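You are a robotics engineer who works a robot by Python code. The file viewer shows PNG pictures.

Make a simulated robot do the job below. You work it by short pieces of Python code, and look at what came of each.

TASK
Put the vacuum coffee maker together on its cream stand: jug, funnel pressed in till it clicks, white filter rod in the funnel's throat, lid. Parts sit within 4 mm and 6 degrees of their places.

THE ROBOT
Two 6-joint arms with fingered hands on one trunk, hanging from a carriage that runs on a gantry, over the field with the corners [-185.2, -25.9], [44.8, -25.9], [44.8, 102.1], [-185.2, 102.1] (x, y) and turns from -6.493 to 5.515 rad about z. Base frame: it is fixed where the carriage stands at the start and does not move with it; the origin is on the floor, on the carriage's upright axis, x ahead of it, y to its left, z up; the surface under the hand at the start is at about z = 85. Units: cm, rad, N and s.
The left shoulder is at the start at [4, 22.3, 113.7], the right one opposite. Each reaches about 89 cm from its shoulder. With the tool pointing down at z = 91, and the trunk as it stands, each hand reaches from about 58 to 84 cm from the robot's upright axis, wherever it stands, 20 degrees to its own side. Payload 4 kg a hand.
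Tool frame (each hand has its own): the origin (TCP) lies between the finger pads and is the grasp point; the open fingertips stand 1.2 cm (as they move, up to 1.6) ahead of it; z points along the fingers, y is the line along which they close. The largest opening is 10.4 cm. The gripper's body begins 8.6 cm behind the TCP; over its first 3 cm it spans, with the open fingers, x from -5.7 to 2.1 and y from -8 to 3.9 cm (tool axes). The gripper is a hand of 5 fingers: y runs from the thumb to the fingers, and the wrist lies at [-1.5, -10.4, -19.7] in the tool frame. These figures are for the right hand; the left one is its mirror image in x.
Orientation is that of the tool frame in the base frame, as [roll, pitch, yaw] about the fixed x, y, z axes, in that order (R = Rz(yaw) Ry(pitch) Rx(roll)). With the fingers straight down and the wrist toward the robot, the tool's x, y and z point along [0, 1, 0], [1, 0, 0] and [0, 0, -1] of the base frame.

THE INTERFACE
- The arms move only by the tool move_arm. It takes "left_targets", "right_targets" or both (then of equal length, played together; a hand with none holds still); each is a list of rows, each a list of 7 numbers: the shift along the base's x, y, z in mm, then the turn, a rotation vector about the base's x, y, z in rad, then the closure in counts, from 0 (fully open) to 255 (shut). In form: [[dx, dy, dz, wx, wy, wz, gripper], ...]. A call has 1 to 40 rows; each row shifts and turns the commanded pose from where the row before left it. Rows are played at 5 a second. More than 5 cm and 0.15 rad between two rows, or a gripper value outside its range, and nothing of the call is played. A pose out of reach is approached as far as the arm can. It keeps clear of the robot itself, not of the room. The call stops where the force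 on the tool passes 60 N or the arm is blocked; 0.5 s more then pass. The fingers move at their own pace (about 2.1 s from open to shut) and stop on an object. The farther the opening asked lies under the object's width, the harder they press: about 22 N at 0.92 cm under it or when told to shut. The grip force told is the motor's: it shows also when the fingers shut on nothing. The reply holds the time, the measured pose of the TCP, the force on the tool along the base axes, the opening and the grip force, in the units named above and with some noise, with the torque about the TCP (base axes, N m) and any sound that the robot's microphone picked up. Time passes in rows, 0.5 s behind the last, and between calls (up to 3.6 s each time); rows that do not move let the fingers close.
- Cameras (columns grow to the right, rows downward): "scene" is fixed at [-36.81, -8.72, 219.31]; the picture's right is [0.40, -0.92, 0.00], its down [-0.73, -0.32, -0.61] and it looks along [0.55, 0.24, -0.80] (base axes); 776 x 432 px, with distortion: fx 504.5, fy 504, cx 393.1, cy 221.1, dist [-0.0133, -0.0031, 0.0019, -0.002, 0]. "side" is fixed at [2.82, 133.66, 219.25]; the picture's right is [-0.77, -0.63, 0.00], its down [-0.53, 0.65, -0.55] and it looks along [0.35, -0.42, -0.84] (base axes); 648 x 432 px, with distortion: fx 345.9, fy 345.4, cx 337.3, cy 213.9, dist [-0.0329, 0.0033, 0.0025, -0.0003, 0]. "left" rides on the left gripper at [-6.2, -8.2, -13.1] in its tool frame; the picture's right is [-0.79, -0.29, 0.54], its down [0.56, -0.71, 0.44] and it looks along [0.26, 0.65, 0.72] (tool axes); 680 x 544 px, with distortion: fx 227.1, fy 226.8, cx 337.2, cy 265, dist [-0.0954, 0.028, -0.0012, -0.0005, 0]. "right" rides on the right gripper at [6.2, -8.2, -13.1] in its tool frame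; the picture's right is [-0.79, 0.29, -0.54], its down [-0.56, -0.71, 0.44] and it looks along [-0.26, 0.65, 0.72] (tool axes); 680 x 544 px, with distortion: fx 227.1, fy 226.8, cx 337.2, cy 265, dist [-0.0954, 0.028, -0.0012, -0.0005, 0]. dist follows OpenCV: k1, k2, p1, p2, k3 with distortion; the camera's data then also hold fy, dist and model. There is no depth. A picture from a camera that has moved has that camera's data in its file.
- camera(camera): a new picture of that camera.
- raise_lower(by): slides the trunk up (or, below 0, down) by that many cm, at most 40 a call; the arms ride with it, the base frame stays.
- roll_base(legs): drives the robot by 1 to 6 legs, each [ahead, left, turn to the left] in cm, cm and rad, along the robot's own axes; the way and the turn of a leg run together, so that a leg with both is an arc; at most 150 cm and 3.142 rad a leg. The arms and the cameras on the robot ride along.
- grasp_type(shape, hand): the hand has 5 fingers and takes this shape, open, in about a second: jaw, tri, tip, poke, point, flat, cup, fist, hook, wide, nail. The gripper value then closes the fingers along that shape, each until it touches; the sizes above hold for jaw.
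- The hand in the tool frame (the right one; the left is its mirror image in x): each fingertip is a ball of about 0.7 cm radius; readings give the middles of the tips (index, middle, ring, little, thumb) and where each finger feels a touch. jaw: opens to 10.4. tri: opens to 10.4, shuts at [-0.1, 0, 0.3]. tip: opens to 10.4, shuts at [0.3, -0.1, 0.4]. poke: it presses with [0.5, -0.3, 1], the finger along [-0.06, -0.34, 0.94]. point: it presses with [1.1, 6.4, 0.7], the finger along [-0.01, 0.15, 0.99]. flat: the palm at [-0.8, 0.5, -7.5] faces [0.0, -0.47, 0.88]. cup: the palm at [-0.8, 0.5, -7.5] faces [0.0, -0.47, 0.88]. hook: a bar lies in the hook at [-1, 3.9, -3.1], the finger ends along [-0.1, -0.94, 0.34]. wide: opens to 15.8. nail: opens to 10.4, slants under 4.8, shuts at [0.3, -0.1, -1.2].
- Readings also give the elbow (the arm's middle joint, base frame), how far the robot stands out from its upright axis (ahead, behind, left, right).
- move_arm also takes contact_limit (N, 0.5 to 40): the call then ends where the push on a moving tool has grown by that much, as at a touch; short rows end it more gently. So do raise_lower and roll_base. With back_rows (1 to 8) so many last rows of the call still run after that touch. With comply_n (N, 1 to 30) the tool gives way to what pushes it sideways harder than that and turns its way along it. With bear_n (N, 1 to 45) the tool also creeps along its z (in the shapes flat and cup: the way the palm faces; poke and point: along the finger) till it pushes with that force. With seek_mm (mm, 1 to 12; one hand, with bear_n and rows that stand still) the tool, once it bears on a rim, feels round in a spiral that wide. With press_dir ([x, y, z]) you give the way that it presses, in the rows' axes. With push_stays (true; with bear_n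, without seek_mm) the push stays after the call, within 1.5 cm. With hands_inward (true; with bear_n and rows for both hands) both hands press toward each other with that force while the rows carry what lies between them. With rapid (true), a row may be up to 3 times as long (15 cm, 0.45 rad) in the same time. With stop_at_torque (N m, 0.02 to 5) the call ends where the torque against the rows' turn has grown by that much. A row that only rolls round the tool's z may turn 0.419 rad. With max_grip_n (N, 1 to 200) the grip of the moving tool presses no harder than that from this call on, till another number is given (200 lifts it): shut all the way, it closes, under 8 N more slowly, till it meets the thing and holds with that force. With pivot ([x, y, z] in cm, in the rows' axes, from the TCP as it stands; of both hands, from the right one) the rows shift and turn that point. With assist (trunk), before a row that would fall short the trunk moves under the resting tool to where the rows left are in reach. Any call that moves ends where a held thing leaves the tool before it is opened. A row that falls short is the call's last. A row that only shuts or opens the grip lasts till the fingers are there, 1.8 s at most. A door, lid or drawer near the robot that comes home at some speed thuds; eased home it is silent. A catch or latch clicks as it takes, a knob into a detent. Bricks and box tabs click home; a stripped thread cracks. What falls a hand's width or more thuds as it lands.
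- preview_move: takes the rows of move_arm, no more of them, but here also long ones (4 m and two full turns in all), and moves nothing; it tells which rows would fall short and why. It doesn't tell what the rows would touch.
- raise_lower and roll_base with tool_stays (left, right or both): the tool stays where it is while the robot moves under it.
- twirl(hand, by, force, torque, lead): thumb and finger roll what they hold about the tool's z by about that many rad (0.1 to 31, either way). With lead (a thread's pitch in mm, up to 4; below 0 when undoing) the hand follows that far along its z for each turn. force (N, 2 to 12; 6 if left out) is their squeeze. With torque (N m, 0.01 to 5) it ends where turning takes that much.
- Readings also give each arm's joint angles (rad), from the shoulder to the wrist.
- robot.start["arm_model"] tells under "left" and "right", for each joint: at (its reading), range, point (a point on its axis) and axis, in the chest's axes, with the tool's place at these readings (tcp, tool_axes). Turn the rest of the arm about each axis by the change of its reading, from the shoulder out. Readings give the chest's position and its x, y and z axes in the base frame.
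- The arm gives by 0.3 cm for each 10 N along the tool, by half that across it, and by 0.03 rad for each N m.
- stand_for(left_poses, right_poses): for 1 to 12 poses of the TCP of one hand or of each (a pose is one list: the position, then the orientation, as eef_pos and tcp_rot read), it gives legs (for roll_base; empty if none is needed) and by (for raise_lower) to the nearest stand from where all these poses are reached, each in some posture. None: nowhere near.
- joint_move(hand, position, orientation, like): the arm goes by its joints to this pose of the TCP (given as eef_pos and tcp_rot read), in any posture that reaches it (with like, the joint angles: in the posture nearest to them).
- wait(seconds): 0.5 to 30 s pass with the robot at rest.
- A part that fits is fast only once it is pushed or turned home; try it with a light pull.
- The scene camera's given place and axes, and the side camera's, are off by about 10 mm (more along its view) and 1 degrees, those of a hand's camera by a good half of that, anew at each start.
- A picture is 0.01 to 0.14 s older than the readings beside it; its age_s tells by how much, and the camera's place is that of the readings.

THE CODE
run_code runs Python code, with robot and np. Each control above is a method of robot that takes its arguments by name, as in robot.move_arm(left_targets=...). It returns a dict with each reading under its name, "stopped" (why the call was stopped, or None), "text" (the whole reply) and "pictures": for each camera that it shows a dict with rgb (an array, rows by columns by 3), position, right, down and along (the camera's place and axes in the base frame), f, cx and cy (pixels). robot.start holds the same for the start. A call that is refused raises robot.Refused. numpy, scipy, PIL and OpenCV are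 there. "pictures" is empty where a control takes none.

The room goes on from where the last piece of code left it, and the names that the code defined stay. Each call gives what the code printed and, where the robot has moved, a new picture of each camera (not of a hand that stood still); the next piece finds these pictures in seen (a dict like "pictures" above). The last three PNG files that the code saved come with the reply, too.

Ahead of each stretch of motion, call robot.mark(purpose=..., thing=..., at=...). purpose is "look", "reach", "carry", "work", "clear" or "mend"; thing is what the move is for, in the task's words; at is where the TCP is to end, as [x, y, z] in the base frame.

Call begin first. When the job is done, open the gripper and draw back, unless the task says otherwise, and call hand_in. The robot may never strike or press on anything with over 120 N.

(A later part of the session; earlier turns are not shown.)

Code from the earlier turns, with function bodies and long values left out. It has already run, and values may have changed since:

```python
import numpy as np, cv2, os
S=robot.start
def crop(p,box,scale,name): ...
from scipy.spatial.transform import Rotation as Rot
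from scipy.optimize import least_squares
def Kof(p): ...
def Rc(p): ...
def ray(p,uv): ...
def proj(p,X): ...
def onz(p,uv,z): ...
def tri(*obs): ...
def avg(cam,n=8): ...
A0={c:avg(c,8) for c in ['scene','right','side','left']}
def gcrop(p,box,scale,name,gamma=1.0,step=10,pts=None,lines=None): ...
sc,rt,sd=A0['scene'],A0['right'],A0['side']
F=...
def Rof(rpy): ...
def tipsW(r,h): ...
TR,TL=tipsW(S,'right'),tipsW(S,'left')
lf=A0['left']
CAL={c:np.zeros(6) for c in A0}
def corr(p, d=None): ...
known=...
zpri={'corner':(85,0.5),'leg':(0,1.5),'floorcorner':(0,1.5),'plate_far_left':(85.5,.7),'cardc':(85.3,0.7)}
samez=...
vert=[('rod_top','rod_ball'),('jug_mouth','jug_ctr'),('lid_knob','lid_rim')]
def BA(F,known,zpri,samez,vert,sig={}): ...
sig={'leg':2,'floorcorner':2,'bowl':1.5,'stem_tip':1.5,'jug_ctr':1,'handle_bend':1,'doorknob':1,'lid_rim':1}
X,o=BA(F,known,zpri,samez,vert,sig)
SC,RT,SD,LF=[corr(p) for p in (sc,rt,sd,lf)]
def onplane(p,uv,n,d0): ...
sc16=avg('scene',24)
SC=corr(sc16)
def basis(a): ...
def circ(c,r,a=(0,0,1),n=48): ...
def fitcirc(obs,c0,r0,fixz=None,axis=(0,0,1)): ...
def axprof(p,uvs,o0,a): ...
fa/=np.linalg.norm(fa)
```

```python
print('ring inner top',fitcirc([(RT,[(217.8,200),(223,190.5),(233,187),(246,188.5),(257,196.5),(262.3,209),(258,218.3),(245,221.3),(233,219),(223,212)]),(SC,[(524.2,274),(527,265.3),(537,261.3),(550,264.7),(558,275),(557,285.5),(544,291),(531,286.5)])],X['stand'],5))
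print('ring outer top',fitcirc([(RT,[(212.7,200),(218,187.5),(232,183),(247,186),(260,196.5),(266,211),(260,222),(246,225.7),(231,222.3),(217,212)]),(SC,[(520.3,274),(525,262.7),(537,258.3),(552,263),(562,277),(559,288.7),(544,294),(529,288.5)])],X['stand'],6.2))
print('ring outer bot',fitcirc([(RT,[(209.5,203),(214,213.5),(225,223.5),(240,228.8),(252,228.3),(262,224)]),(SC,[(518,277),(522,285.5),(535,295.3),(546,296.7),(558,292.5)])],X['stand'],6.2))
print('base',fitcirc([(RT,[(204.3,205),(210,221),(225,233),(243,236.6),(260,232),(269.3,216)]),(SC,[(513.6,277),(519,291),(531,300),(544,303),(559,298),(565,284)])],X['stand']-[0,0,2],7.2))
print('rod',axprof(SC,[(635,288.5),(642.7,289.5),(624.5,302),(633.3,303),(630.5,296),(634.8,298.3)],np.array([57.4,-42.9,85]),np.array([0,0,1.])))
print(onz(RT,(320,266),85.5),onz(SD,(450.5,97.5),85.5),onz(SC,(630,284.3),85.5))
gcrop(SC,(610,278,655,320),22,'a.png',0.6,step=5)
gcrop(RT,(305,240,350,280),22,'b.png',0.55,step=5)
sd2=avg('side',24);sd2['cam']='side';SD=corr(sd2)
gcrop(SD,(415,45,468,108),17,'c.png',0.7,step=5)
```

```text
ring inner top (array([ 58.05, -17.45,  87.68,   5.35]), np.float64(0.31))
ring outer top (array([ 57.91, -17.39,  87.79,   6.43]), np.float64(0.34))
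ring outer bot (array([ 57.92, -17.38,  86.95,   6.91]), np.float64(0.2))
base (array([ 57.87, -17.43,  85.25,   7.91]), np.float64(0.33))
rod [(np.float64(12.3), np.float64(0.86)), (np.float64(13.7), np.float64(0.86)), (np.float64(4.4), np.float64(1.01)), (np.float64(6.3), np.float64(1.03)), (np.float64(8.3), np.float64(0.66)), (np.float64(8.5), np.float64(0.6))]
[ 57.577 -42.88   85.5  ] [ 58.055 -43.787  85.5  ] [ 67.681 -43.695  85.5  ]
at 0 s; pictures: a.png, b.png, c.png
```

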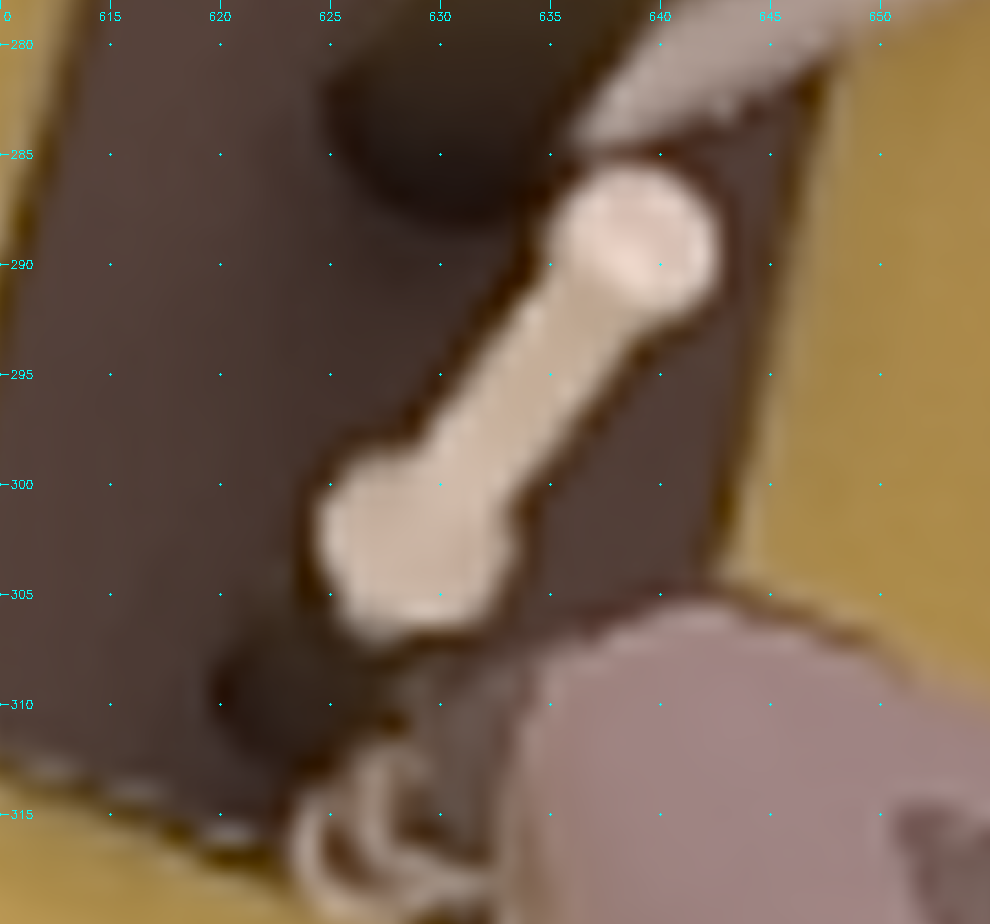

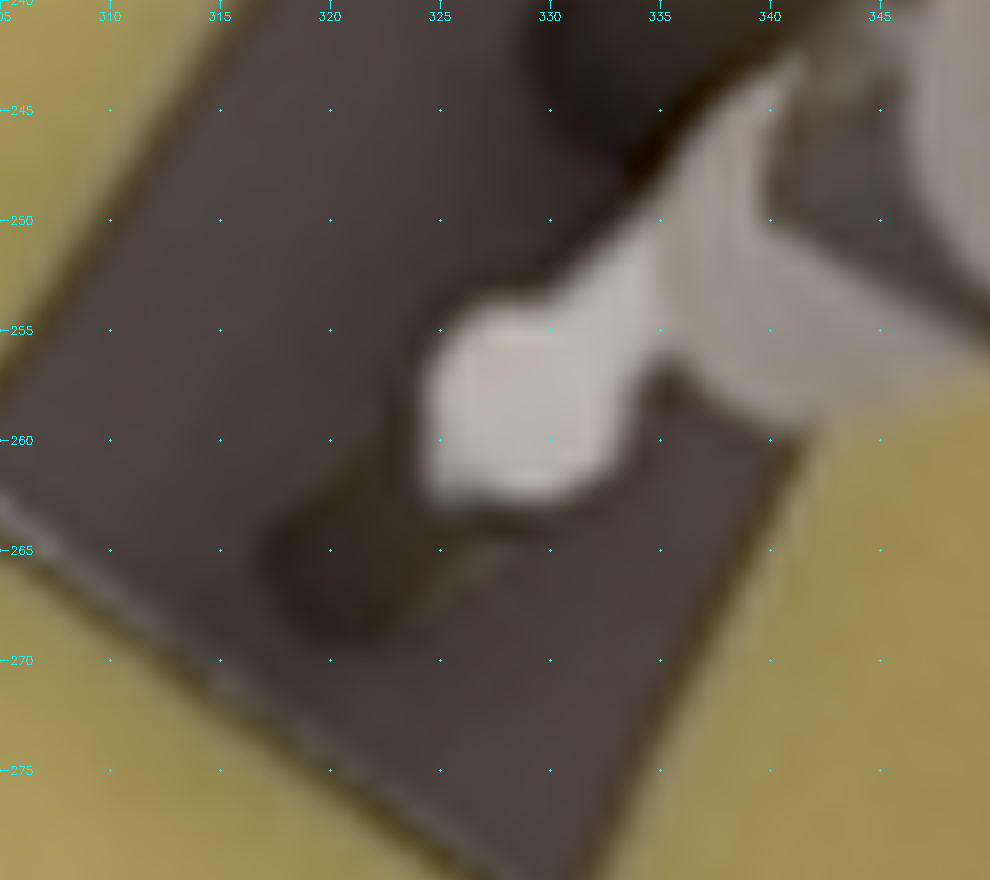

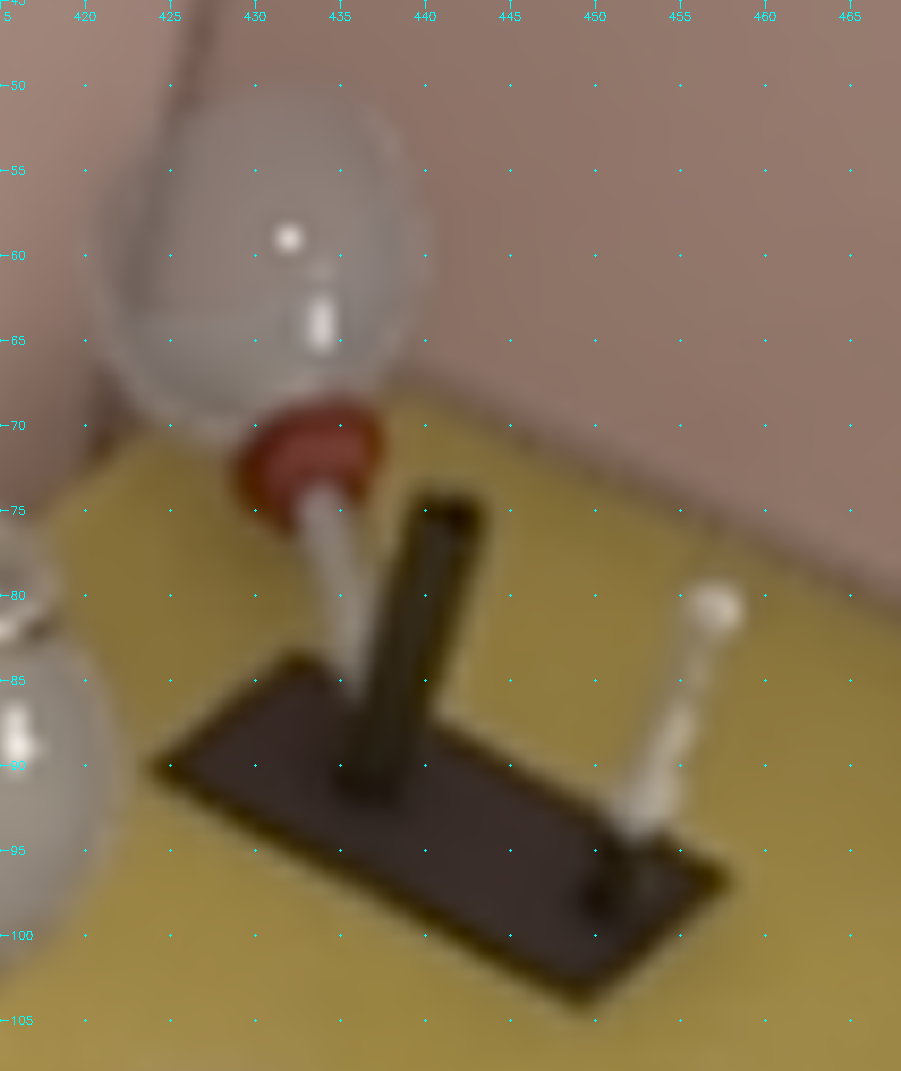

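```python
AM=S['arm_model']
def rotv(v): return Rot.from_rotvec(v).as_matrix()
def rod_(a,t):
    K=np.array([[0,-a[2],a[1]],[a[2],0,-a[0]],[-a[1],a[0],0]]);return np.eye(3)+np.sin(t)*K+(1-np.cos(t))*K@K
MOD={}
for h in AM:
    m=AM[h];ax=np.array(m['axis'],float);n=np.linalg.norm(ax,axis=1);ax[n>0]/=n[n>0,None]
    MOD[h]=dict(q0=np.array(m['at']),ax=ax,pt=np.array(m['point'],float),tcp=np.array(m['tcp']),R=np.array(m['tool_axes']).T,rng=np.array(m['range']))
JI=[0,1,3,4,5,6]
def fk(h,q):
    m=MOD[h];R=np.eye(3);t=np.zeros(3);pts=[];axs=[]
    for i in range(7):
        pts.append(R@m['pt'][i]+t);axs.append(R@m['ax'][i])
        if i==2: continue
        Ri=rod_(m['ax'][i],q[i]-m['q0'][i]);t=R@(m['pt'][i]-Ri@m['pt'][i])+t;R=R@Ri
    return R@m['tcp']+t,R@m['R'],np.array(pts),np.array(axs)
def logR(R):
    c=np.clip((np.trace(R)-1)/2,-1,1);t=np.arccos(c);v=np.array([R[2,1]-R[1,2],R[0,2]-R[2,0],R[1,0]-R[0,1]])/2
    if t>3.0: return Rot.from_matrix(R).as_rotvec()
    return v if t<1e-6 else v*t/np.sin(t)
def Rz(t): return rod_([0,0,1],t)
def ik(h,st,p,R,q,it=40):
    # st = x,y,heading,chest z
    B=Rz(st[2]);pc=B.T@(np.array(p)-[st[0],st[1],st[3]]);Rc_=B.T@R;q=np.array(q,float);rng=MOD[h]['rng']
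    for k in range(it):
        pp,RR,pts,axs=fk(h,q);e=np.r_[pc-pp,20*logR(Rc_@RR.T)]
        if np.linalg.norm(e)<0.02: break
        J=np.r_[np.cross(axs[JI],pp-pts[JI]).T,20*axs[JI].T]
        d=np.linalg.solve(J.T@J+0.5*np.eye(6),J.T@e);d*=min(1,0.4/np.abs(d).max())
        q[JI]+=d;q=np.clip(q,rng[:,0],rng[:,1])
    return q,np.linalg.norm(e)
def body(h,st,q):
    p,R,pts,axs=fk(h,q);B=Rz(st[2]);o=np.array([st[0],st[1],st[3]])
    return B@p+o,B@R,pts@B.T+o
def margin(h,q):
    r=MOD[h]['rng'][JI];return np.minimum(q[JI]-r[:,0],r[:,1]-q[JI]).min()
def allik(h,st,p,R,n=25):
    out=[];r=MOD[h]['rng'];g=np.random.default_rng(0)
    for i in range(n):
        q,e=ik(h,st,p,R,g.uniform(r[:,0],r[:,1]),60)
        if e<0.05 and not any(np.abs(q-o).max()<0.05 for o in out): out.append(q)
    return out
def frame(z,y):
    z=np.array(z,float);z/=np.linalg.norm(z);y=np.array(y,float);y-=z*(y@z);y/=np.linalg.norm(y);return np.c_[np.cross(y,z),y,z]
def down(yaw): return frame([0,0,-1],[np.cos(yaw),np.sin(yaw),0])
q0=MOD['right']['q0']
print(body('right',(0,0,0,113.75),q0)[0])
fh=np.cross([0,0,1],fa);fh/=np.linalg.norm(fh);fu=np.cross(fa,fh)
waist=X['stem_tip']+14*fa;print(waist,fh,fu)
def Rpick(phi,th):
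    R=np.c_[fa,-fh,-fu];return rod_(fa,phi)@R@rod_([0,1,0],-th)
def Rins(yaw,th):
    R=np.c_[[0,0,1.],np.cross([np.cos(yaw),np.sin(yaw),0],[0,0,1.]),[np.cos(yaw),np.sin(yaw),0]];return R@rod_([0,1,0],-th)
print(Rins(0,0.3),np.linalg.det(Rins(0,.3)),np.linalg.det(Rpick(0,0.3)))
for st in [(20,0,0,113.75),(20,0,0.3,113.75),(25,0,0.2,125),(25,5,-0.4,120)]:
    print(st)
    for phi in [-0.4,0,0.4]:
        R=Rpick(phi,0.25)
        for q in allik('right',st,waist,R,12):
            p,RR,pts=body('right',st,q);print('  pick',phi,q.round(2),'elbow',pts[3].round(0),'wrist',pts[5].round(0),round(margin('right',q),2))
    for yaw in [-0.5,0,0.5,1,1.5,2]:
        for q in allik('right',st,[57.9,-17.4,102.5],Rins(yaw,0.25),12):
            p,RR,pts=body('right',st,q);print('  ins',yaw,q.round(2),'elbow',pts[3].round(0),'wrist',pts[5].round(0),round(margin('right',q),2))
```

```text
[ 26.39 -36.43 119.95]
[ 78.106 -54.973  89.525] [ 0.697  0.717 -0.   ] [-0.179  0.174  0.968]
[[ 0.296  0.     0.955]
 [ 0.    -1.     0.   ]
 [ 0.955  0.    -0.296]] 0.9999999999999999 0.9999999999999999
(20, 0, 0, 113.75)
  pick 0 [ 1.26  0.3   0.    0.36 -0.51 -1.91  1.93] elbow [ 56. -33. 107.] wrist [ 84. -46. 109.] 0.1
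  pick 0.4 [-1.13  2.49  0.    0.78 -0.56  1.21 -1.27] elbow [ 50. -43. 123.] wrist [ 78. -52. 112.] 0.03
  ins 2 [ 0.15  0.8   0.    1.93 -1.1   1.19 -2.77] elbow [ 31. -47.  91.] wrist [ 57. -39. 106.] 0.23
  ins 2 [-0.61  1.92  0.    2.23  0.51  0.66  2.09] elbow [ 33. -55. 122.] wrist [ 57. -39. 106.] 0.28
  ins 2 [ 0.11  1.19  0.    2.28  2.28 -0.82  0.53] elbow [ 28. -54. 101.] wrist [ 57. -39. 106.] 0.23
(20, 0, 0.3, 113.75)
  pick 0 [-0.99  2.21  0.    0.83 -1.08  1.48 -0.98] elbow [ 57. -41. 122.] wrist [ 84. -46. 109.] 0.16
  pick 0.4 [ 0.49  1.26  0.    1.06 -2.34  1.95 -1.18] elbow [ 47. -49. 106.] wrist [ 78. -52. 112.] 0.06
  pick 0.4 [-0.61  1.92  0.    1.02 -1.21  1.33 -1.07] elbow [ 49. -48. 122.] wrist [ 78. -52. 112.] 0.55
(25, 0, 0.2, 125)
  pick 0.4 [-0.99  2.05  0.    1.12 -1.    0.97 -1.04] elbow [ 54. -48. 131.] wrist [ 78. -52. 112.] 0.16
  pick 0.4 [ 0.26  0.95  0.    1.46  0.71 -1.93  2.3 ] elbow [ 47. -47. 106.] wrist [ 78. -52. 112.] 0.08
  pick 0.4 [ 0.31  1.12  0.    1.15 -2.35  1.78 -1.11] elbow [ 47. -50. 112.] wrist [ 78. -52. 112.] 0.23
(25, 5, -0.4, 120)
  ins 1 [-0.14  0.54  0.    2.35 -2.08  0.78 -2.11] elbow [ 12. -33.  90.] wrist [ 39. -28. 106.] 0.16
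  ins 1.5 [ 0.1   0.4   0.    2.   -1.56  1.23 -2.67] elbow [ 21. -32.  89.] wrist [ 46. -36. 106.] 0.33
  ins 1.5 [ 0.06  0.38  0.    2.41  1.43 -1.25  0.87] elbow [ 20. -31.  88.] wrist [ 46. -36. 106.] 0.1
  ins 2 [ 0.39  0.2   0.    1.61 -1.49  1.8  -2.89] elbow [ 32. -29.  90.] wrist [ 57. -39. 106.] 0.11
  ins 2 [ 0.36  0.27  0.    2.04  1.8  -1.71  0.64] elbow [ 30. -31.  90.] wrist [ 57. -39. 106.] 0.3
at 0 s; pictures: none, as the robot has not moved
```

```python
print('poster',[onplane(RT,uv,[1,0,0],32.6).round(1) for uv in [(292.2,357),(370,365),(447,375)]],onz(RT,(212,543),85.5))
print([onplane(SD,uv,[1,0,0],32.6).round(1) for uv in [(491,115.3),(515,75)]])
def seg_d(P,a,b):
    a=np.array(a,float);b=np.array(b,float);t=np.clip((P-a)@(b-a)/((b-a)@(b-a)),0,1);return np.linalg.norm(P-a-np.outer(t,b-a),axis=1)
def env(P,extra=()):
    D={}
    D['wallx']=90-P[:,0];D['wally']=P[:,1]+67
    D['table']=np.hypot(np.maximum(P[:,2]-85,0),np.maximum(P[:,1]+6,0))
    Q=P.copy();dx=np.maximum(P[:,0]-33,0);Q[:,0]=0
    D['poster']=np.hypot(seg_d(Q,[0,-45.7,85.5],[0,-64,121]),dx)
    D['cup']=seg_d(P,[29.7,-26.8,85],[29.7,-26.8,94])-3.8
    D['tube']=seg_d(P,[67.5,-43.5,85],[67.5,-43.5,96])-1.5
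    D['knob']=np.linalg.norm(P-[87,13.2,102.3],axis=1)-3.5
    D['switch']=np.linalg.norm(P-[92,-17,124.6],axis=1)-4
    for n,(a,b,r) in extra: D[n]=seg_d(P,a,b)-r
    return D
def spheres(h,st,q,hand=True):
    p,R,pts=body(h,st,q);s=1 if h=='right' else -1
    P=[];r=[]
    def cap(a,b,ra,rb,n):
        for t in np.linspace(0,1,n): P.append(a+(b-a)*t);r.append(ra+(rb-ra)*t)
    cap(pts[1],pts[3],7,5,5);cap(pts[3],pts[4],7.3,6,3);cap(pts[4],pts[5],4.5,4.5,4);cap(pts[5],pts[6],6.5,5,2)
    if hand:
        for v,rr in [((6.2,-8.2,-13.1),2.2),((-1.8,-4,-11.5),4),((-4,1,-8.5),2.2),((0.3,1,-8.5),2.2)]:
            P.append(p+R@(np.array(v)*[s,1,1]));r.append(rr)
    return np.array(P),np.array(r)
def clear(h,st,q,extra=()):
    P,r=spheres(h,st,q);D=env(P,extra);k=min(D,key=lambda k:(D[k]-r).min());return round(float((D[k]-r).min()),1),k
def selfclear(h,st,q):
    P,r=spheres(h,st,q);P=P[5:];r=r[5:];L=(P-[st[0],st[1],st[3]])@Rz(st[2])
    d=np.linalg.norm(np.maximum(np.abs(L-[2,0,20])-[12,15,35],0),axis=1)-r;return round(float(d.min()),1)
import itertools,time
qp=np.array([-0.61,1.92,0,1.02,-1.21,1.33,-1.07]);qi=np.array([0.15,0.8,0,1.93,-1.1,1.19,-2.77]);qi2=np.array([-0.6,1.5,0,2.0,0,0.7,-2.0])
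ST=np.array([57.92,-17.4])
t0=time.time();out=[]
for st in itertools.product([12,18,24,30],[-8,0,8],[-0.2,0.1,0.4],[113.75,122,130,138]):
    bp=None
    for phi in [0,0.25,0.5]:
        q,e=ik('right',st,waist,Rpick(phi,0.2),qp,25)
        if e<0.05:
            c=clear('right',st,q);s=min(margin('right',q)*20,c[0])
            if bp is None or s>bp[0]: bp=(round(s,1),phi,q.round(2),c)
    if bp is None or bp[0]<1: continue
    bi=None
    for yaw in [0,0.5,1,1.5,2]:
        for qs in (qi,qi2):
            q,e=ik('right',st,[*ST,102.5],Rins(yaw,0.2),qs,30)
            if e<0.05 and q[5]>0:
                c=clear('right',st,q);s=min(margin('right',q)*20,c[0],selfclear('right',st,q))
                if bi is None or s>bi[0]: bi=(round(s,1),yaw,q.round(2),c)
    print(st,bp,bi)
print(time.time()-t0)
```

```text
poster [array([ 32.6, -45.7,  85.7]), array([ 32.6, -53.9, 101.3]), array([ 32.6, -60.9, 111.1])] [  5.235 -45.55   85.5  ]
[array([ 32.6, -48.1,  83.4]), array([ 32.6, -61.7, 103.7])]
(12, -8, 0.4, 113.75) (4.9, 0.5, array([-0.66,  1.96,  0.  ,  1.01, -1.09,  1.22, -0.98]), (4.9, 'wally')) None
(12, -8, 0.4, 122) (np.float64(3.8), 0.5, array([-0.96,  2.  ,  0.  ,  0.98, -0.88,  1.  , -1.02]), (5.1, 'wallx')) None
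(12, 0, 0.4, 113.75) (5.1, 0.5, array([-0.8 ,  1.93,  0.  ,  0.73, -0.94,  1.24, -1.25]), (5.1, 'wallx')) None
(18, -8, 0.1, 113.75) (np.float64(3.4), 0.5, array([-0.92,  2.4 ,  0.  ,  1.13, -0.71,  1.03, -1.03]), (5.1, 'wallx')) (-3.9, 1.5, array([-0.14,  1.23,  0.  ,  2.39, -1.99,  0.31, -1.61]), (-3.9, 'poster'))
(18, -8, 0.4, 113.75) (2.5, 0.25, array([-0.54,  1.94,  0.  ,  1.19, -1.37,  1.45, -0.73]), (2.5, 'wallx')) None
(18, -8, 0.4, 122) (2.5, 0.25, array([-0.86,  2.  ,  0.  ,  1.15, -1.2 ,  1.19, -0.73]), (2.5, 'wallx')) None
(18, -8, 0.4, 130) (np.float64(2.7), 0.5, array([-1.02,  1.89,  0.  ,  1.15, -1.03,  0.81, -0.9 ]), (4.6, 'wally')) None
(18, 0, 0.1, 113.75) (np.float64(2.9), 0.5, array([-1.01,  2.31,  0.  ,  0.89, -0.65,  1.1 , -1.25]), (5.1, 'wallx')) None
(18, 0, 0.4, 113.75) (2.5, 0.25, array([-0.53,  1.86,  0.  ,  0.97, -1.42,  1.45, -0.96]), (2.5, 'wallx')) None
(18, 0, 0.4, 122) (2.5, 0.25, array([-0.91,  1.92,  0.  ,  0.92, -1.16,  1.19, -0.96]), (2.5, 'wallx')) None
(18, 8, 0.4, 113.75) (5.1, 0.5, array([-0.31,  1.66,  0.  ,  0.67, -1.45,  1.4 , -1.37]), (5.1, 'wallx')) None
(18, 8, 0.4, 122) (np.float64(3.7), 0.5, array([-0.97,  1.76,  0.  ,  0.65, -0.84,  1.09, -1.44]), (5.1, 'wallx')) None
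(24, -8, 0.1, 113.75) (3.3, 0.5, array([-0.71,  2.25,  0.  ,  1.38, -0.99,  1.02, -0.86]), (3.3, 'wally')) (-3.7, 2, array([-0.1 ,  0.91,  0.  ,  2.22, -1.12,  0.85, -2.69]), (-3.7, 'poster'))
(24, -8, 0.1, 122) (4.1, 0.5, array([-0.94,  2.28,  0.  ,  1.34, -0.92,  0.83, -0.87]), (4.1, 'wally')) (-5.2, 1.5, array([-0.59,  0.99,  0.  ,  2.38, -1.65,  0.14, -2.42]), (-5.2, 'poster'))
(24, -8, 0.4, 130) (2.5, 0.25, array([-0.95,  1.9 ,  0.  ,  1.3 , -1.33,  1.03, -0.57]), (2.5, 'wallx')) None
(24, -8, 0.4, 138) (1.3, 0.5, array([-0.31,  1.22,  0.  ,  1.21, -1.97,  1.21, -0.79]), (1.3, 'wally')) None
(24, 0, 0.1, 113.75) (5.1, 0.5, array([-0.75,  2.14,  0.  ,  1.17, -0.97,  1.08, -1.08]), (5.1, 'wallx')) None
(24, 0, 0.1, 122) (np.float64(3.2), 0.5, array([-0.99,  2.18,  0.  ,  1.13, -0.84,  0.89, -1.11]), (5.1, 'wallx')) None
(24, 0, 0.4, 130) (2.5, 0.25, array([-0.95,  1.79,  0.  ,  1.09, -1.31,  1.04, -0.82]), (2.5, 'wallx')) None
(24, 0, 0.4, 138) (5.1, 0.5, array([-0.31,  1.24,  0.  ,  0.95, -1.85,  1.13, -1.06]), (5.1, 'wallx')) None
(24, 8, 0.1, 113.75) (5.1, 0.5, array([-0.89,  2.11,  0.  ,  0.87, -0.82,  1.13, -1.36]), (5.1, 'wallx')) None
(24, 8, 0.4, 130) (2.5, 0.25, array([-0.1 ,  1.32,  0.  ,  0.79, -2.08,  1.43, -1.14]), (2.5, 'wallx')) None
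(24, 8, 0.4, 138) (5.1, 0.5, array([-0.06,  1.17,  0.  ,  0.54, -1.92,  1.14, -1.43]), (5.1, 'wallx')) None
(30, -8, 0.1, 113.75) (2.5, 0.25, array([-0.67,  2.28,  0.  ,  1.52, -1.18,  1.21, -0.61]), (2.5, 'wallx')) None
(30, -8, 0.1, 122) (2.5, 0.25, array([-0.91,  2.33,  0.  ,  1.47, -1.14,  1.  , -0.58]), (2.5, 'wallx')) None
(30, -8, 0.1, 130) (np.float64(1.8), 0.5, array([-1.06,  2.2 ,  0.  ,  1.45, -1.09,  0.64, -0.72]), (2.8, 'wally')) None
(30, -8, 0.4, 138) (2.3, 0.25, array([-0.38,  1.23,  0.  ,  1.38, -2.11,  1.44, -0.56]), (2.3, 'wally')) None
(30, 0, 0.1, 113.75) (3.7, 0.5, array([-0.41,  1.88,  0.  ,  1.38, -1.37,  1.26, -0.92]), (3.7, 'wally')) None
(30, 0, 0.1, 122) (4.6, 0.5, array([-0.73,  1.96,  0.  ,  1.34, -1.23,  0.97, -0.93]), (4.6, 'wally')) None
(30, 0, 0.1, 130) (np.float64(1.3), 0.5, array([-1.09,  2.08,  0.  ,  1.26, -0.97,  0.69, -1.01]), (5.1, 'wallx')) None
(30, 0, 0.4, 138) (2.5, 0.25, array([-0.48,  1.31,  0.  ,  1.16, -1.97,  1.27, -0.75]), (2.5, 'wallx')) None
(30, 8, -0.2, 113.75) (np.float64(1.7), 0.5, array([-1.06,  2.48,  0.  ,  0.92, -0.54,  1.03, -1.43]), (5.1, 'wallx')) (-0.6, 2, array([ 0.05,  0.89,  0.  ,  1.95, -0.88,  1.3 , -2.92]), (-0.6, 'cup'))
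(30, 8, 0.1, 113.75) (5.1, 0.5, array([-0.5 ,  1.87,  0.  ,  1.11, -1.27,  1.23, -1.19]), (5.1, 'wallx')) None
(30, 8, 0.1, 122) (5.1, 0.5, array([-0.84,  1.93,  0.  ,  1.08, -1.06,  0.97, -1.23]), (5.1, 'wallx')) None
(30, 8, 0.4, 138) (5.1, 0.5, array([-0.73,  1.35,  0.  ,  0.84, -1.38,  0.88, -1.3 ]), (5.1, 'wallx')) None
10.733779191970825
at 0 s; pictures: none, as the robot has not moved
```

```python
t0=time.time()
for st in itertools.product([-12,-4,4],[0,10],[-0.3,0,0.3],[113.75,124]):
    L=[]
    for yaw in [-0.5,0,0.4,0.8,1.2,1.6]:
        best=None
        for qs in (qi,qi2,np.array([-0.6,1.0,0,2.0,-0.5,0.6,-2.0]),np.array([-0.6,1.0,0,2.0,0.8,-0.6,2.0])):
            q,e=ik('right',st,[*ST,102.5],Rins(yaw,0.2),qs,30)
            if e<0.05:
                c=clear('right',st,q);s=min(margin('right',q)*20,c[0],selfclear('right',st,q))
                if s>2 and not any(l[1]==yaw and np.abs(l[2]-q).max()<0.1 for l in L): L.append((round(float(s),1),yaw,q.round(2),c))
    print(st)
    for l in L: print('    ',l)
print(time.time()-t0)
```

```text
(-12, 0, -0.3, 113.75)
(-12, 0, -0.3, 124)
(-12, 0, 0, 113.75)
(-12, 0, 0, 124)
(-12, 0, 0.3, 113.75)
     (3.0, 0.8, array([-0.76,  2.2 ,  0.  ,  1.96, -0.46, -0.95, -2.18]), (3.0, 'cup'))
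     (6.3, 1.2, array([-0.72,  2.17,  0.  ,  1.62, -1.34, -0.61, -1.45]), (6.3, 'cup'))
     (6.2, 1.6, array([-0.84,  2.24,  0.  ,  1.67,  1.45,  0.85,  1.86]), (13.1, 'table'))
(-12, 0, 0.3, 124)
     (2.7, -0.5, array([ 0.59, -0.15,  0.  ,  1.12, -1.53, -1.54,  2.87]), (4.9, 'table'))
     (3.6, 1.2, array([ 0.15,  0.76,  0.  ,  1.48, -1.48,  0.39, -2.61]), (3.6, 'poster'))
     (2.3, 1.2, array([ 0.12,  0.67,  0.  ,  1.86,  0.83, -0.5 ,  1.34]), (2.3, 'cup'))
     (5.0, 1.6, array([ 0.34,  0.8 ,  0.  ,  1.53,  1.8 , -0.82,  0.5 ]), (5.0, 'poster'))
(-12, 10, -0.3, 113.75)
(-12, 10, -0.3, 124)
     (2.7, 0.8, array([ 0.61, -0.21,  0.  ,  1.39,  0.45, -0.71,  0.87]), (2.7, 'cup'))
(-12, 10, 0, 113.75)
(-12, 10, 0, 124)
     (2.4, 0, array([ 0.44, -0.2 ,  0.  ,  1.39, -1.25, -0.8 ,  2.48]), (2.4, 'table'))
     (2.4, 1.6, array([ 0.86,  0.43,  0.  ,  0.93,  1.6 , -1.26,  0.2 ]), (2.4, 'cup'))
(-12, 10, 0.3, 113.75)
     (6.6, 0.4, array([-0.73,  2.08,  0.  ,  2.06, -0.14, -1.23, -2.4 ]), (6.6, 'cup'))
     (3.0, 0.8, array([-0.51,  1.69,  0.  ,  1.84, -0.63, -0.56, -2.5 ]), (3.0, 'cup'))
     (4.4, 1.2, array([ 0.04,  1.17,  0.  ,  1.5 , -0.91,  0.35, -2.78]), (4.4, 'cup'))
     (5.9, 1.6, array([-0.86,  2.04,  0.  ,  1.43,  1.06,  0.94,  2.14]), (13.1, 'table'))
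(-12, 10, 0.3, 124)
     (2.9, -0.5, array([ 0.5 ,  0.04,  0.  ,  1.29, -1.35, -1.48,  2.78]), (2.9, 'table'))
     (3.0, 0.8, array([-1.  ,  2.03,  0.  ,  1.67, -0.84, -0.91, -1.9 ]), (3.0, 'cup'))
     (5.5, 1.2, array([-0.04,  1.06,  0.  ,  1.76,  1.44, -0.22,  1.07]), (5.5, 'cup'))
     (6.6, 1.6, array([ 0.36,  0.97,  0.  ,  1.27,  2.14, -0.96,  0.23]), (6.6, 'cup'))
(-4, 0, -0.3, 113.75)
(-4, 0, -0.3, 124)
(-4, 0, 0, 113.75)
(-4, 0, 0, 124)
(-4, 0, 0.3, 113.75)
     (2.1, 0.4, array([-0.8 ,  2.46,  0.  ,  2.39,  0.09, -1.61, -2.13]), (6.6, 'cup'))
     (3.0, 0.8, array([-0.66,  1.89,  0.  ,  2.24, -0.48, -1.05, -2.56]), (3.0, 'cup'))
(-4, 0, 0.3, 124)
(-4, 10, -0.3, 113.75)
(-4, 10, -0.3, 124)
(-4, 10, 0, 113.75)
     (3.0, 0.8, array([-0.81,  2.41,  0.  ,  1.91, -0.7 , -0.89, -1.89]), (3.0, 'cup'))
(-4, 10, 0, 124)
(-4, 10, 0.3, 113.75)
     (2.7, 0, array([-0.78,  2.42,  0.  ,  2.38,  0.43, -1.75, -2.08]), (13.1, 'table'))
     (4.1, 0.4, array([-0.6 ,  1.7 ,  0.  ,  2.31, -0.29, -1.37, -2.77]), (5.6, 'cup'))
(-4, 10, 0.3, 124)
     (4.8, 1.6, array([-0.91,  1.83,  0.  ,  1.65,  1.04,  0.88,  1.85]), (13.1, 'table'))
(4, 0, -0.3, 113.75)
(4, 0, -0.3, 124)
(4, 0, 0, 113.75)
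(4, 0, 0, 124)
     (2.2, 1.6, array([ 0.25,  0.46,  0.  ,  1.54, -1.45,  1.03, -2.89]), (2.5, 'cup'))
     (2.2, 1.6, array([ 0.21,  0.48,  0.  ,  1.97,  1.47, -1.  ,  0.71]), (2.2, 'cup'))
(4, 0, 0.3, 113.75)
(4, 0, 0.3, 124)
(4, 10, -0.3, 113.75)
(4, 10, -0.3, 124)
(4, 10, 0, 113.75)
     (3.0, 0.8, array([-0.69,  2.05,  0.  ,  2.18, -0.73, -0.87, -2.29]), (3.0, 'cup'))
     (7.3, 1.6, array([-0.76,  2.2 ,  0.  ,  1.9 ,  1.19,  0.86,  1.85]), (13.1, 'table'))
(4, 10, 0, 124)
     (2.2, 1.2, array([-0.01,  0.75,  0.  ,  1.71, -1.33,  0.52, -2.77]), (2.2, 'cup'))
     (2.1, 1.2, array([-0.05,  0.75,  0.  ,  2.11,  1.13, -0.52,  1.13]), (2.1, 'cup'))
     (4.6, 1.6, array([ 0.21,  0.8 ,  0.  ,  1.78,  1.91, -0.93,  0.47]), (4.6, 'cup'))
(4, 10, 0.3, 113.75)
(4, 10, 0.3, 124)
12.549753189086914
at 0 s; pictures: none, as the robot has not moved
```

```python
qL0=MOD['left']['q0'];qR0=MOD['right']['q0']
def score(h,st,p,R,seeds):
    best=(-99,None,None)
    for qs in seeds:
        q,e=ik(h,st,p,R,qs,30)
        if e<0.05 and q[5]>0:
            c=clear(h,st,q);s=min(margin(h,q)*20,c[0],selfclear(h,st,q),q[5]*15)
            if s>best[0]: best=(round(float(s),1),q.round(2),c[1])
    return best
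sR=[qR0,qp,np.array([0,1.3,0,1.8,-1.3,1.3,-2.0])]
sL=[qL0,np.array([0,1.3,0,1.5,-1.3,1.3,2.0]),np.array([0.5,1.3,0,1.5,1.3,1.3,2.0])]
tasks={'jug':('right',[77,-26.9,97.9]),'jugpl':('right',[*ST,99.9]),'rod':('right',[57.4,-42.9,98]),'rodpl':('right',[*ST,112]),'lid':('right',[41.6,-34.5,88]),'lidpl':('right',[*ST,118]),'funL':('left',[*ST,112]),'funL_hi':('left',[*ST,126]),'lidL':('left',[41.6,-34.5,88])}
t0=time.time()
for st in [(0,0,0,113.75),(14,2,0.35,113.75),(18,5,0.3,118),(22,8,0.15,118),(24,10,0.2,124)]:
    print(st)
    print('  pick',[(phi,score('right',st,waist,Rpick(phi,0),sR)[0]) for phi in (0,0.2,0.4,0.6)])
    for n,(h,p) in tasks.items():
        print('  ',n,[(yaw,score(h,st,p,down(yaw),sR if h=='right' else sL)[0]) for yaw in (-2,-1.5,-1,-0.5,0,0.5,1,1.5)])
print(time.time()-t0)
```

```text
(0, 0, 0, 113.75)
  pick [(0, -99), (0.2, -99), (0.4, -99), (0.6, -99)]
   jug [(-2, -99), (-1.5, -99), (-1, -99), (-0.5, -99), (0, -99), (0.5, -99), (1, -99), (1.5, -99)]
   jugpl [(-2, -99), (-1.5, -99), (-1, -99), (-0.5, -99), (0, -99), (0.5, -99), (1, -99), (1.5, -99)]
   rod [(-2, -99), (-1.5, -99), (-1, -99), (-0.5, 0.8), (0, -99), (0.5, -99), (1, 4.4), (1.5, 2.0)]
   rodpl [(-2, -99), (-1.5, -99), (-1, -99), (-0.5, -99), (0, -99), (0.5, -99), (1, -99), (1.5, -99)]
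   lid [(-2, -99), (-1.5, -99), (-1, -99), (-0.5, -7.3), (0, 2.1), (0.5, -99), (1, -1.0), (1.5, 2.6)]
   lidpl [(-2, -99), (-1.5, -99), (-1, -99), (-0.5, -99), (0, -99), (0.5, -99), (1, -99), (1.5, -99)]
   funL [(-2, -99), (-1.5, -99), (-1, -99), (-0.5, -99), (0, -99), (0.5, -99), (1, -99), (1.5, -99)]
   funL_hi [(-2, -99), (-1.5, -99), (-1, -99), (-0.5, -99), (0, -99), (0.5, -99), (1, -99), (1.5, -99)]
   lidL [(-2, -99), (-1.5, -99), (-1, -99), (-0.5, -99), (0, -99), (0.5, -99), (1, -99), (1.5, -99)]
(14, 2, 0.35, 113.75)
  pick [(0, 1.7), (0.2, 4.2), (0.4, 6.4), (0.6, 6.7)]
   jug [(-2, -99), (-1.5, -99), (-1, 1.0), (-0.5, 5.0), (0, 9.8), (0.5, -99), (1, 6.9), (1.5, 5.8)]
   jugpl [(-2, -99), (-1.5, -99), (-1, -99), (-0.5, -99), (0, 1.7), (0.5, -99), (1, -99), (1.5, -99)]
   rod [(-2, -99), (-1.5, -99), (-1, -99), (-0.5, -99), (0, -99), (0.5, -99), (1, -99), (1.5, -99)]
   rodpl [(-2, -99), (-1.5, -99), (-1, -99), (-0.5, -99), (0, 5.5), (0.5, 5.9), (1, -99), (1.5, 7.4)]
   lid [(-2, -99), (-1.5, -99), (-1, -99), (-0.5, -99), (0, -99), (0.5, -99), (1, -99), (1.5, -99)]
   lidpl [(-2, -99), (-1.5, -99), (-1, -99), (-0.5, -99), (0, 3.1), (0.5, 3.0), (1, 3.2), (1.5, 10.8)]
   funL [(-2, -99), (-1.5, -99), (-1, -99), (-0.5, -99), (0, -99), (0.5, -99), (1, -99), (1.5, -99)]
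   funL_hi [(-2, -99), (-1.5, -99), (-1, -99), (-0.5, -99), (0, -99), (0.5, -99), (1, -99), (1.5, -99)]
   lidL [(-2, -99), (-1.5, -99), (-1, -99), (-0.5, -99), (0, -99), (0.5, -99), (1, -99), (1.5, -99)]
(18, 5, 0.3, 118)
  pick [(0, 1.0), (0.2, 4.2), (0.4, 6.4), (0.6, 6.7)]
   jug [(-2, -99), (-1.5, -99), (-1, 1.8), (-0.5, 6.6), (0, 9.8), (0.5, -99), (1, 6.9), (1.5, 5.8)]
   jugpl [(-2, -99), (-1.5, -99), (-1, -99), (-0.5, -99), (0, -99), (0.5, -99), (1, -99), (1.5, -99)]
   rod [(-2, -99), (-1.5, -99), (-1, -99), (-0.5, -99), (0, -99), (0.5, -99), (1, -99), (1.5, -99)]
   rodpl [(-2, -99), (-1.5, -99), (-1, -99), (-0.5, 0.4), (0, 2.5), (0.5, -99), (1, -99), (1.5, -99)]
   lid [(-2, -99), (-1.5, -99), (-1, -99), (-0.5, -99), (0, -99), (0.5, -99), (1, -99), (1.5, -99)]
   lidpl [(-2, -99), (-1.5, -99), (-1, -99), (-0.5, -99), (0, 4.9), (0.5, -99), (1, -99), (1.5, 9.5)]
   funL [(-2, -99), (-1.5, -99), (-1, -99), (-0.5, -99), (0, -99), (0.5, -99), (1, -99), (1.5, -99)]
   funL_hi [(-2, -99), (-1.5, -99), (-1, -99), (-0.5, -99), (0, -99), (0.5, -99), (1, -99), (1.5, -99)]
   lidL [(-2, -99), (-1.5, -99), (-1, -99), (-0.5, -99), (0, -99), (0.5, -99), (1, -99), (1.5, -99)]
(22, 8, 0.15, 118)
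  pick [(0, -99), (0.2, 2.6), (0.4, 6.0), (0.6, 6.7)]
   jug [(-2, -99), (-1.5, -99), (-1, -99), (-0.5, 3.3), (0, 7.6), (0.5, -99), (1, 6.9), (1.5, 5.8)]
   jugpl [(-2, -99), (-1.5, -99), (-1, -99), (-0.5, -99), (0, -99), (0.5, -99), (1, -99), (1.5, -99)]
   rod [(-2, -99), (-1.5, -99), (-1, -99), (-0.5, -99), (0, -99), (0.5, -99), (1, -99), (1.5, -99)]
   rodpl [(-2, -99), (-1.5, -99), (-1, -99), (-0.5, -99), (0, 2.2), (0.5, -99), (1, -99), (1.5, 7.9)]
   lid [(-2, -99), (-1.5, -99), (-1, -99), (-0.5, -99), (0, -99), (0.5, -99), (1, -99), (1.5, -99)]
   lidpl [(-2, -99), (-1.5, -99), (-1, -99), (-0.5, -99), (0, 4.5), (0.5, 3.1), (1, 2.8), (1.5, 10.7)]
   funL [(-2, -99), (-1.5, -99), (-1, -99), (-0.5, -99), (0, -99), (0.5, -99), (1, -99), (1.5, -99)]
   funL_hi [(-2, -99), (-1.5, -99), (-1, -99), (-0.5, -99), (0, -99), (0.5, -99), (1, -99), (1.5, -99)]
   lidL [(-2, -99), (-1.5, -99), (-1, -99), (-0.5, -99), (0, -99), (0.5, -99), (1, -99), (1.5, -99)]
(24, 10, 0.2, 124)
  pick [(0, -99), (0.2, 4.0), (0.4, 6.4), (0.6, 6.7)]
   jug [(-2, -99), (-1.5, -99), (-1, 2.0), (-0.5, 9.8), (0, -99), (0.5, -99), (1, 6.9), (1.5, 5.8)]
   jugpl [(-2, -99), (-1.5, -99), (-1, -99), (-0.5, -99), (0, -99), (0.5, -99), (1, -99), (1.5, -99)]
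   rod [(-2, -99), (-1.5, -99), (-1, -99), (-0.5, -99), (0, -99), (0.5, -99), (1, -99), (1.5, -99)]
   rodpl [(-2, -99), (-1.5, -99), (-1, -99), (-0.5, -99), (0, -99), (0.5, -99), (1, -99), (1.5, -99)]
   lid [(-2, -99), (-1.5, -99), (-1, -99), (-0.5, -99), (0, -99), (0.5, -99), (1, -99), (1.5, -99)]
   lidpl [(-2, -99), (-1.5, -99), (-1, -99), (-0.5, 0.6), (0, -99), (0.5, -99), (1, -99), (1.5, -99)]
   funL [(-2, -99), (-1.5, -99), (-1, -99), (-0.5, -99), (0, -99), (0.5, -99), (1, -99), (1.5, -99)]
   funL_hi [(-2, -99), (-1.5, -99), (-1, -99), (-0.5, -99), (0, -99), (0.5, -99), (1, -99), (1.5, -99)]
   lidL [(-2, -99), (-1.5, -99), (-1, -99), (-0.5, -99), (0, -99), (0.5, -99), (1, -99), (1.5, -99)]
21.683162450790405
at 0 s; pictures: none, as the robot has not moved
```

```python
st0=(0,0,0,113.75)
def prev(h,p0,R0,p,R,g=0):
    row=[*((np.array(p)-p0)*10),*logR(R@R0.T),g]
    return robot.preview_move(**{h+'_targets':[[float(v) for v in row]]})['text']
pR,RR=np.array(S['right_eef_pos']),Rof(S['right_tcp_rot'])
pL,RL=np.array(S['left_eef_pos']),Rof(S['left_tcp_rot'])
for h,p in [('right',[77,-26.9,97.9]),('right',[*ST,99.9]),('left',[*ST,112])]:
    print(h,p,prev(h,pR if h=='right' else pL,RR if h=='right' else RL,p,down(0)))
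    for yaw in (-1,-0.5,0,0.5,1):
        for q in allik(h,st0,p,down(yaw),20):
            pp,R_,pts=body(h,st0,q);print('   ',yaw,q.round(2),pts[3].round(0),round(margin(h,q),2))
```

```text
right [77, -26.9, 97.9] right hand would fall short: row 1 (row 1: joint 2 at its end (1 is at the shoulder); short by 26.5 cm and 0.0 rad; another posture of the arm reaches the last pose; with assist the robot looks for a place from which the rows are in reach)
right fingertips at the last pose, as now bent (base frame): [[82.8, -25.9, 97.6], [82.9, -28.0, 97.5], [82.9, -30.1, 97.9], [82.5, -32.5, 99.7], [71.1, -27.0, 97.7]]
    -1 [ 1.54  0.03  0.    0.28  2.62  1.44 -2.21] [ 38. -23. 116.] 0.24
    -0.5 [ 1.28 -0.08  0.    0.67 -0.36 -1.4   0.53] [ 38. -19. 107.] 0.32
    0 [ 1.26 -0.    0.    0.79 -0.   -1.4   0.  ] [ 38. -22. 106.] 0.4
    0.5 [ 1.48  0.26  0.    0.22 -2.67  1.23  2.34] [ 37. -31. 114.] 0.18
    0.5 [ 1.42  0.08  0.    0.52  0.35 -1.38 -0.54] [ 38. -25. 111.] 0.48
right [np.float64(57.92), np.float64(-17.4), 99.9] right hand would fall short: row 1 (row 1: joint 2 at its end (1 is at the shoulder); short by 20.5 cm and 0.0 rad; another posture of the arm reaches the last pose; with assist the robot looks for a place from which the rows are in reach)
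right fingertips at the last pose, as now bent (base frame): [[63.7, -16.4, 99.6], [63.8, -18.5, 99.5], [63.8, -20.6, 99.9], [63.4, -23.0, 101.7], [52.0, -17.5, 99.7]]
    0 [ 0.84 -0.32  0.    1.8  -0.35 -1.99 -0.08] [ 30. -11.  94.] 0.02
    0.5 [ 0.87  0.22  0.    1.69 -2.6   1.95  2.88] [ 32. -30.  95.] 0.06
    1 [ 0.94  0.24  0.    1.45 -2.33  1.96  2.45] [ 33. -31.  97.] 0.05
left [np.float64(57.92), np.float64(-17.4), 112] left hand would fall short: row 1 (row 1: joint 2 at its end (1 is at the shoulder); short by 58.2 cm and 0.0 rad; no clear posture reaches the last pose from here; with assist the robot looks for a place from which the rows are in reach)
left fingertips at the last pose, as now bent (base frame): [[63.8, -18.5, 111.7], [63.9, -16.4, 111.6], [63.8, -14.3, 112.0], [63.4, -11.9, 113.8], [52.1, -17.4, 111.8]]
at 0 s; pictures: scene, side
```

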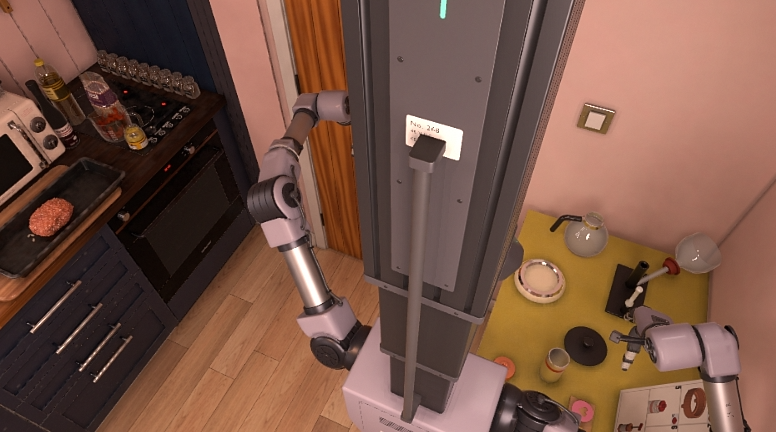

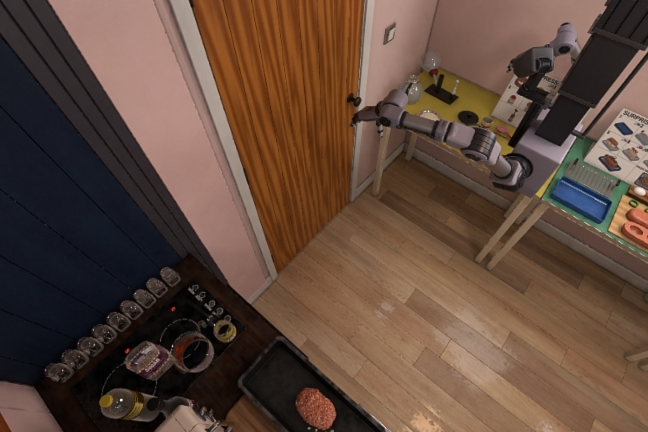

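```python
def brod(a,t):
    K=np.array([[0,-a[2],a[1]],[a[2],0,-a[0]],[-a[1],a[0],0]]);return np.eye(3)+np.sin(t)[:,None,None]*K+(1-np.cos(t))[:,None,None]*(K@K)
def bfk(h,Q):
    m=MOD[h];N=len(Q);R=np.tile(np.eye(3),(N,1,1));t=np.zeros((N,3));pts=np.zeros((N,7,3));axs=np.zeros((N,7,3))
    for i in range(7):
        pts[:,i]=R@m['pt'][i]+t;axs[:,i]=R@m['ax'][i]
        if i==2: continue
        Ri=brod(m['ax'][i],Q[:,i]-m['q0'][i]);t=np.einsum('nij,nj->ni',R,m['pt'][i]-Ri@m['pt'][i])+t;R=R@Ri
    return R@m['tcp']+t,R@m['R'],pts,axs
def blog(R):
    c=np.clip((np.trace(R,axis1=1,axis2=2)-1)/2,-1,1);t=np.arccos(c);v=np.stack([R[:,2,1]-R[:,1,2],R[:,0,2]-R[:,2,0],R[:,1,0]-R[:,0,1]],1)/2
    return v*(t/np.maximum(np.sin(t),1e-6))[:,None]
def bik(h,STS,Pw,Rw,Q,it=35):
    B=brod([0,0,1],STS[:,2]);o=STS[:,[0,1,3]]
    pc=np.einsum('nji,nj->ni',B,Pw-o);Rc_=B.transpose(0,2,1)@Rw;Q=Q.copy();rng=MOD[h]['rng'];E=np.full(len(Q),9.);act=np.arange(len(Q))
    for k in range(it):
        pp,RR,pts,axs=bfk(h,Q[act]);e=np.c_[pc[act]-pp,20*blog(Rc_[act]@RR.transpose(0,2,1))];E[act]=np.linalg.norm(e,axis=1)
        J=np.concatenate([np.cross(axs[:,JI],pp[:,None]-pts[:,JI]),20*axs[:,JI]],2)
        d=np.linalg.solve(J@J.transpose(0,2,1)+0.3*np.eye(6),J@e[:,:,None])[:,:,0];d*=np.minimum(1,0.5/np.maximum(np.abs(d).max(1),1e-9))[:,None]
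        keep=E[act]>0.03;act=act[keep]
        if not len(act): break
        q=Q[act];q[:,JI]+=d[keep];Q[act]=np.clip(q,rng[:,0],rng[:,1])
    return Q,E
def bscore(h,STS,Q,extra=()):
    p,R,pts,axs=bfk(h,Q);s=1 if h=='right' else -1;P=[];r=[]
    def cap(a,b,ra,rb,n):
        for t in np.linspace(0,1,n): P.append(a+(b-a)*t);r.append(ra+(rb-ra)*t)
    w=pts[:,4]+axs[:,4]*np.einsum('ni,ni->n',pts[:,5]-pts[:,4],axs[:,4])[:,None]
    cap(pts[:,1],pts[:,3],7,5,5);cap(pts[:,3],pts[:,4],7.3,6,3);cap(pts[:,4],w,4.5,4.5,4);cap(w,pts[:,5],5.5,5.5,2);cap(pts[:,5],pts[:,6],5.5,4.5,2)
    for v,rr in [((6.2,-8.2,-13.1),2.2),((-1.8,-4,-11.5),4),((-4,1,-8.5),2.2),((0.3,1,-8.5),2.2)]:
        P.append(p+R@(np.array(v)*[s,1,1]));r.append(rr)
    P=np.stack(P,1);r=np.array(r)
    selfc=(np.linalg.norm(np.maximum(np.abs(P[:,5:]-[1,0,20])-[10,14,33],0),axis=2)-r[5:]).min(1)
    B=brod([0,0,1],STS[:,2]);W=np.einsum('nij,nkj->nki',B,P)+STS[:,None,[0,1,3]]
    D=env(W.reshape(-1,3),extra);envc=(np.min(list(D.values()),0).reshape(len(Q),-1)-r).min(1)
    rg=MOD[h]['rng'][JI];mg=np.minimum(Q[:,JI]-rg[:,0],rg[:,1]-Q[:,JI]).min(1)
    return np.minimum.reduce([envc,selfc+2,mg*25,np.abs(Q[:,5])*15]),envc,mg
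SEEDS=np.array([[0.5,0.4,0,1.4,0.2,-1.2,0],[0.3,0.9,0,1.4,1.0,-1.4,1.8],[-0.5,1.9,0,1.3,1.9,-1.3,1.5],[0,0.6,0,1.7,1.3,-0.8,0.8],[0.2,0.2,0,1.6,-1.2,-0.9,2.2],[-0.6,2.0,0,1.9,-0.5,-0.9,-2.2],[0,1.0,0,1.6,-1.2,1.2,-2.4],[-0.7,2.0,0,1.7,1.1,0.9,1.9],[0.3,0.3,0,1.5,1.2,0.9,0.3]])
def search(h,stances,poses,seeds=SEEDS,extra=()):
    idx=np.array(list(itertools.product(range(len(stances)),range(len(poses)),range(len(seeds)))))
    STS=np.array(stances,float)[idx[:,0]];Pw=np.array([p for p,R in poses],float)[idx[:,1]];Rw=np.array([R for p,R in poses])[idx[:,1]]
    Q,E=bik(h,STS,Pw,Rw,np.array(seeds)[idx[:,2]]);s,ec,mg=bscore(h,STS,Q,extra);s[E>0.06]=-99
    sh=(len(stances),len(poses),len(seeds));return s.reshape(sh),Q.reshape(sh+(7,))
stances=list(itertools.product([-8,0,8,16,24,32],[-8,2,12,22],[-0.3,0,0.3,0.6],[114,124,134,144]))
t0=time.time()
yaws=[-1,-0.5,0,0.5,1,1.5]
T={'pick':[(waist,Rpick(phi,0.15)) for phi in (0.15,0.4,0.6)],'ins':[([*ST,102.5],Rins(y,0.2)) for y in (-0.8,-0.4,0,0.4,0.8,1.2,1.6,2.0)]}
RES={}
for n in T: RES[n]=search('right',stances,T[n]);print(n,time.time()-t0)
sp=RES['pick'][0].max((1,2));si=RES['ins'][0].max((1,2))
for i in np.argsort(-np.minimum(sp,si))[:12]:
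    a=np.unravel_index(RES['pick'][0][i].argmax(),RES['pick'][0][i].shape);b=np.unravel_index(RES['ins'][0][i].argmax(),RES['ins'][0][i].shape)
    print(stances[i],sp[i].round(1),a[0],RES['pick'][1][i][a].round(2),si[i].round(1),b[0],RES['ins'][1][i][b].round(2))
```

```text
pick 3.5633809566497803
ins 11.220144987106323
(32, 12, 0, 144) 5.9 2 [ 0.65  0.65  0.    0.41  0.46 -1.1   1.66] 8.3 6 [-0.68  0.72  0.    1.55 -0.55  1.01  2.29]
(8, -8, 0.6, 134) 5.9 2 [-0.14  1.17  0.    1.11  1.12 -1.24  2.47] 6.8 7 [-0.83  1.55  0.    1.66 -2.56 -0.85 -1.14]
(32, 12, 0.3, 144) 5.9 2 [-0.2   1.03  0.    0.91  1.12 -0.99  1.99] 5.9 7 [-0.91  0.88  0.    1.44 -0.34  1.25  2.02]
(8, -8, 0.6, 144) 5.9 2 [ 0.4   0.85  0.    0.43  0.73 -1.09  2.07] 7.6 3 [-0.58  0.04  0.    2.17  1.83  0.89 -0.27]
(16, 2, 0.6, 144) 5.9 2 [-0.08  1.02  0.    0.64  1.16 -1.    2.04] 7.4 7 [-0.86  0.88  0.    1.46 -0.1   1.05  2.02]
(24, 2, 0, 144) 5.9 2 [ 0.67  0.46  0.    0.56  0.27 -1.2   1.89] 10.7 6 [-0.45  0.67  0.    1.93  2.11 -0.71 -0.17]
(32, 2, -0.3, 144) 5.9 2 [ 0.7   0.21  0.    0.65  0.07 -1.25  1.81] 8.0 6 [-0.35  0.39  0.    1.98  1.74 -1.11 -0.01]
(16, -8, 0.3, 144) 5.9 2 [ 0.34  0.63  0.    0.93  0.47 -1.32  2.22] 7.0 6 [-0.47  0.39  0.    1.64 -0.9   0.64  2.55]
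(24, 2, 0.3, 144) 5.9 2 [ 0.02  0.87  0.    1.05  0.8  -1.19  2.2 ] 8.2 6 [-0.82  0.62  0.    1.74 -0.33  0.7   2.09]
(32, 2, 0.3, 144) 5.9 2 [-0.49  1.07  0.    1.41  0.99 -0.97  2.48] 7.6 7 [-0.84  0.71  0.    1.64 -0.58  1.05  2.2 ]
(32, 2, 0, 144) 5.9 2 [ 0.23  0.59  0.    1.16  0.46 -1.37  2.05] 9.4 6 [-0.68  0.82  0.    2.    2.46 -0.62 -0.52]
(32, -8, 0, 144) 5.9 2 [ 0.13  0.43  0.    1.43  0.3  -1.5   2.21] 8.3 6 [-0.67  0.32  0.    2.18  1.67 -0.76 -0.07]
at 0 s; pictures: none, as the robot has not moved
```

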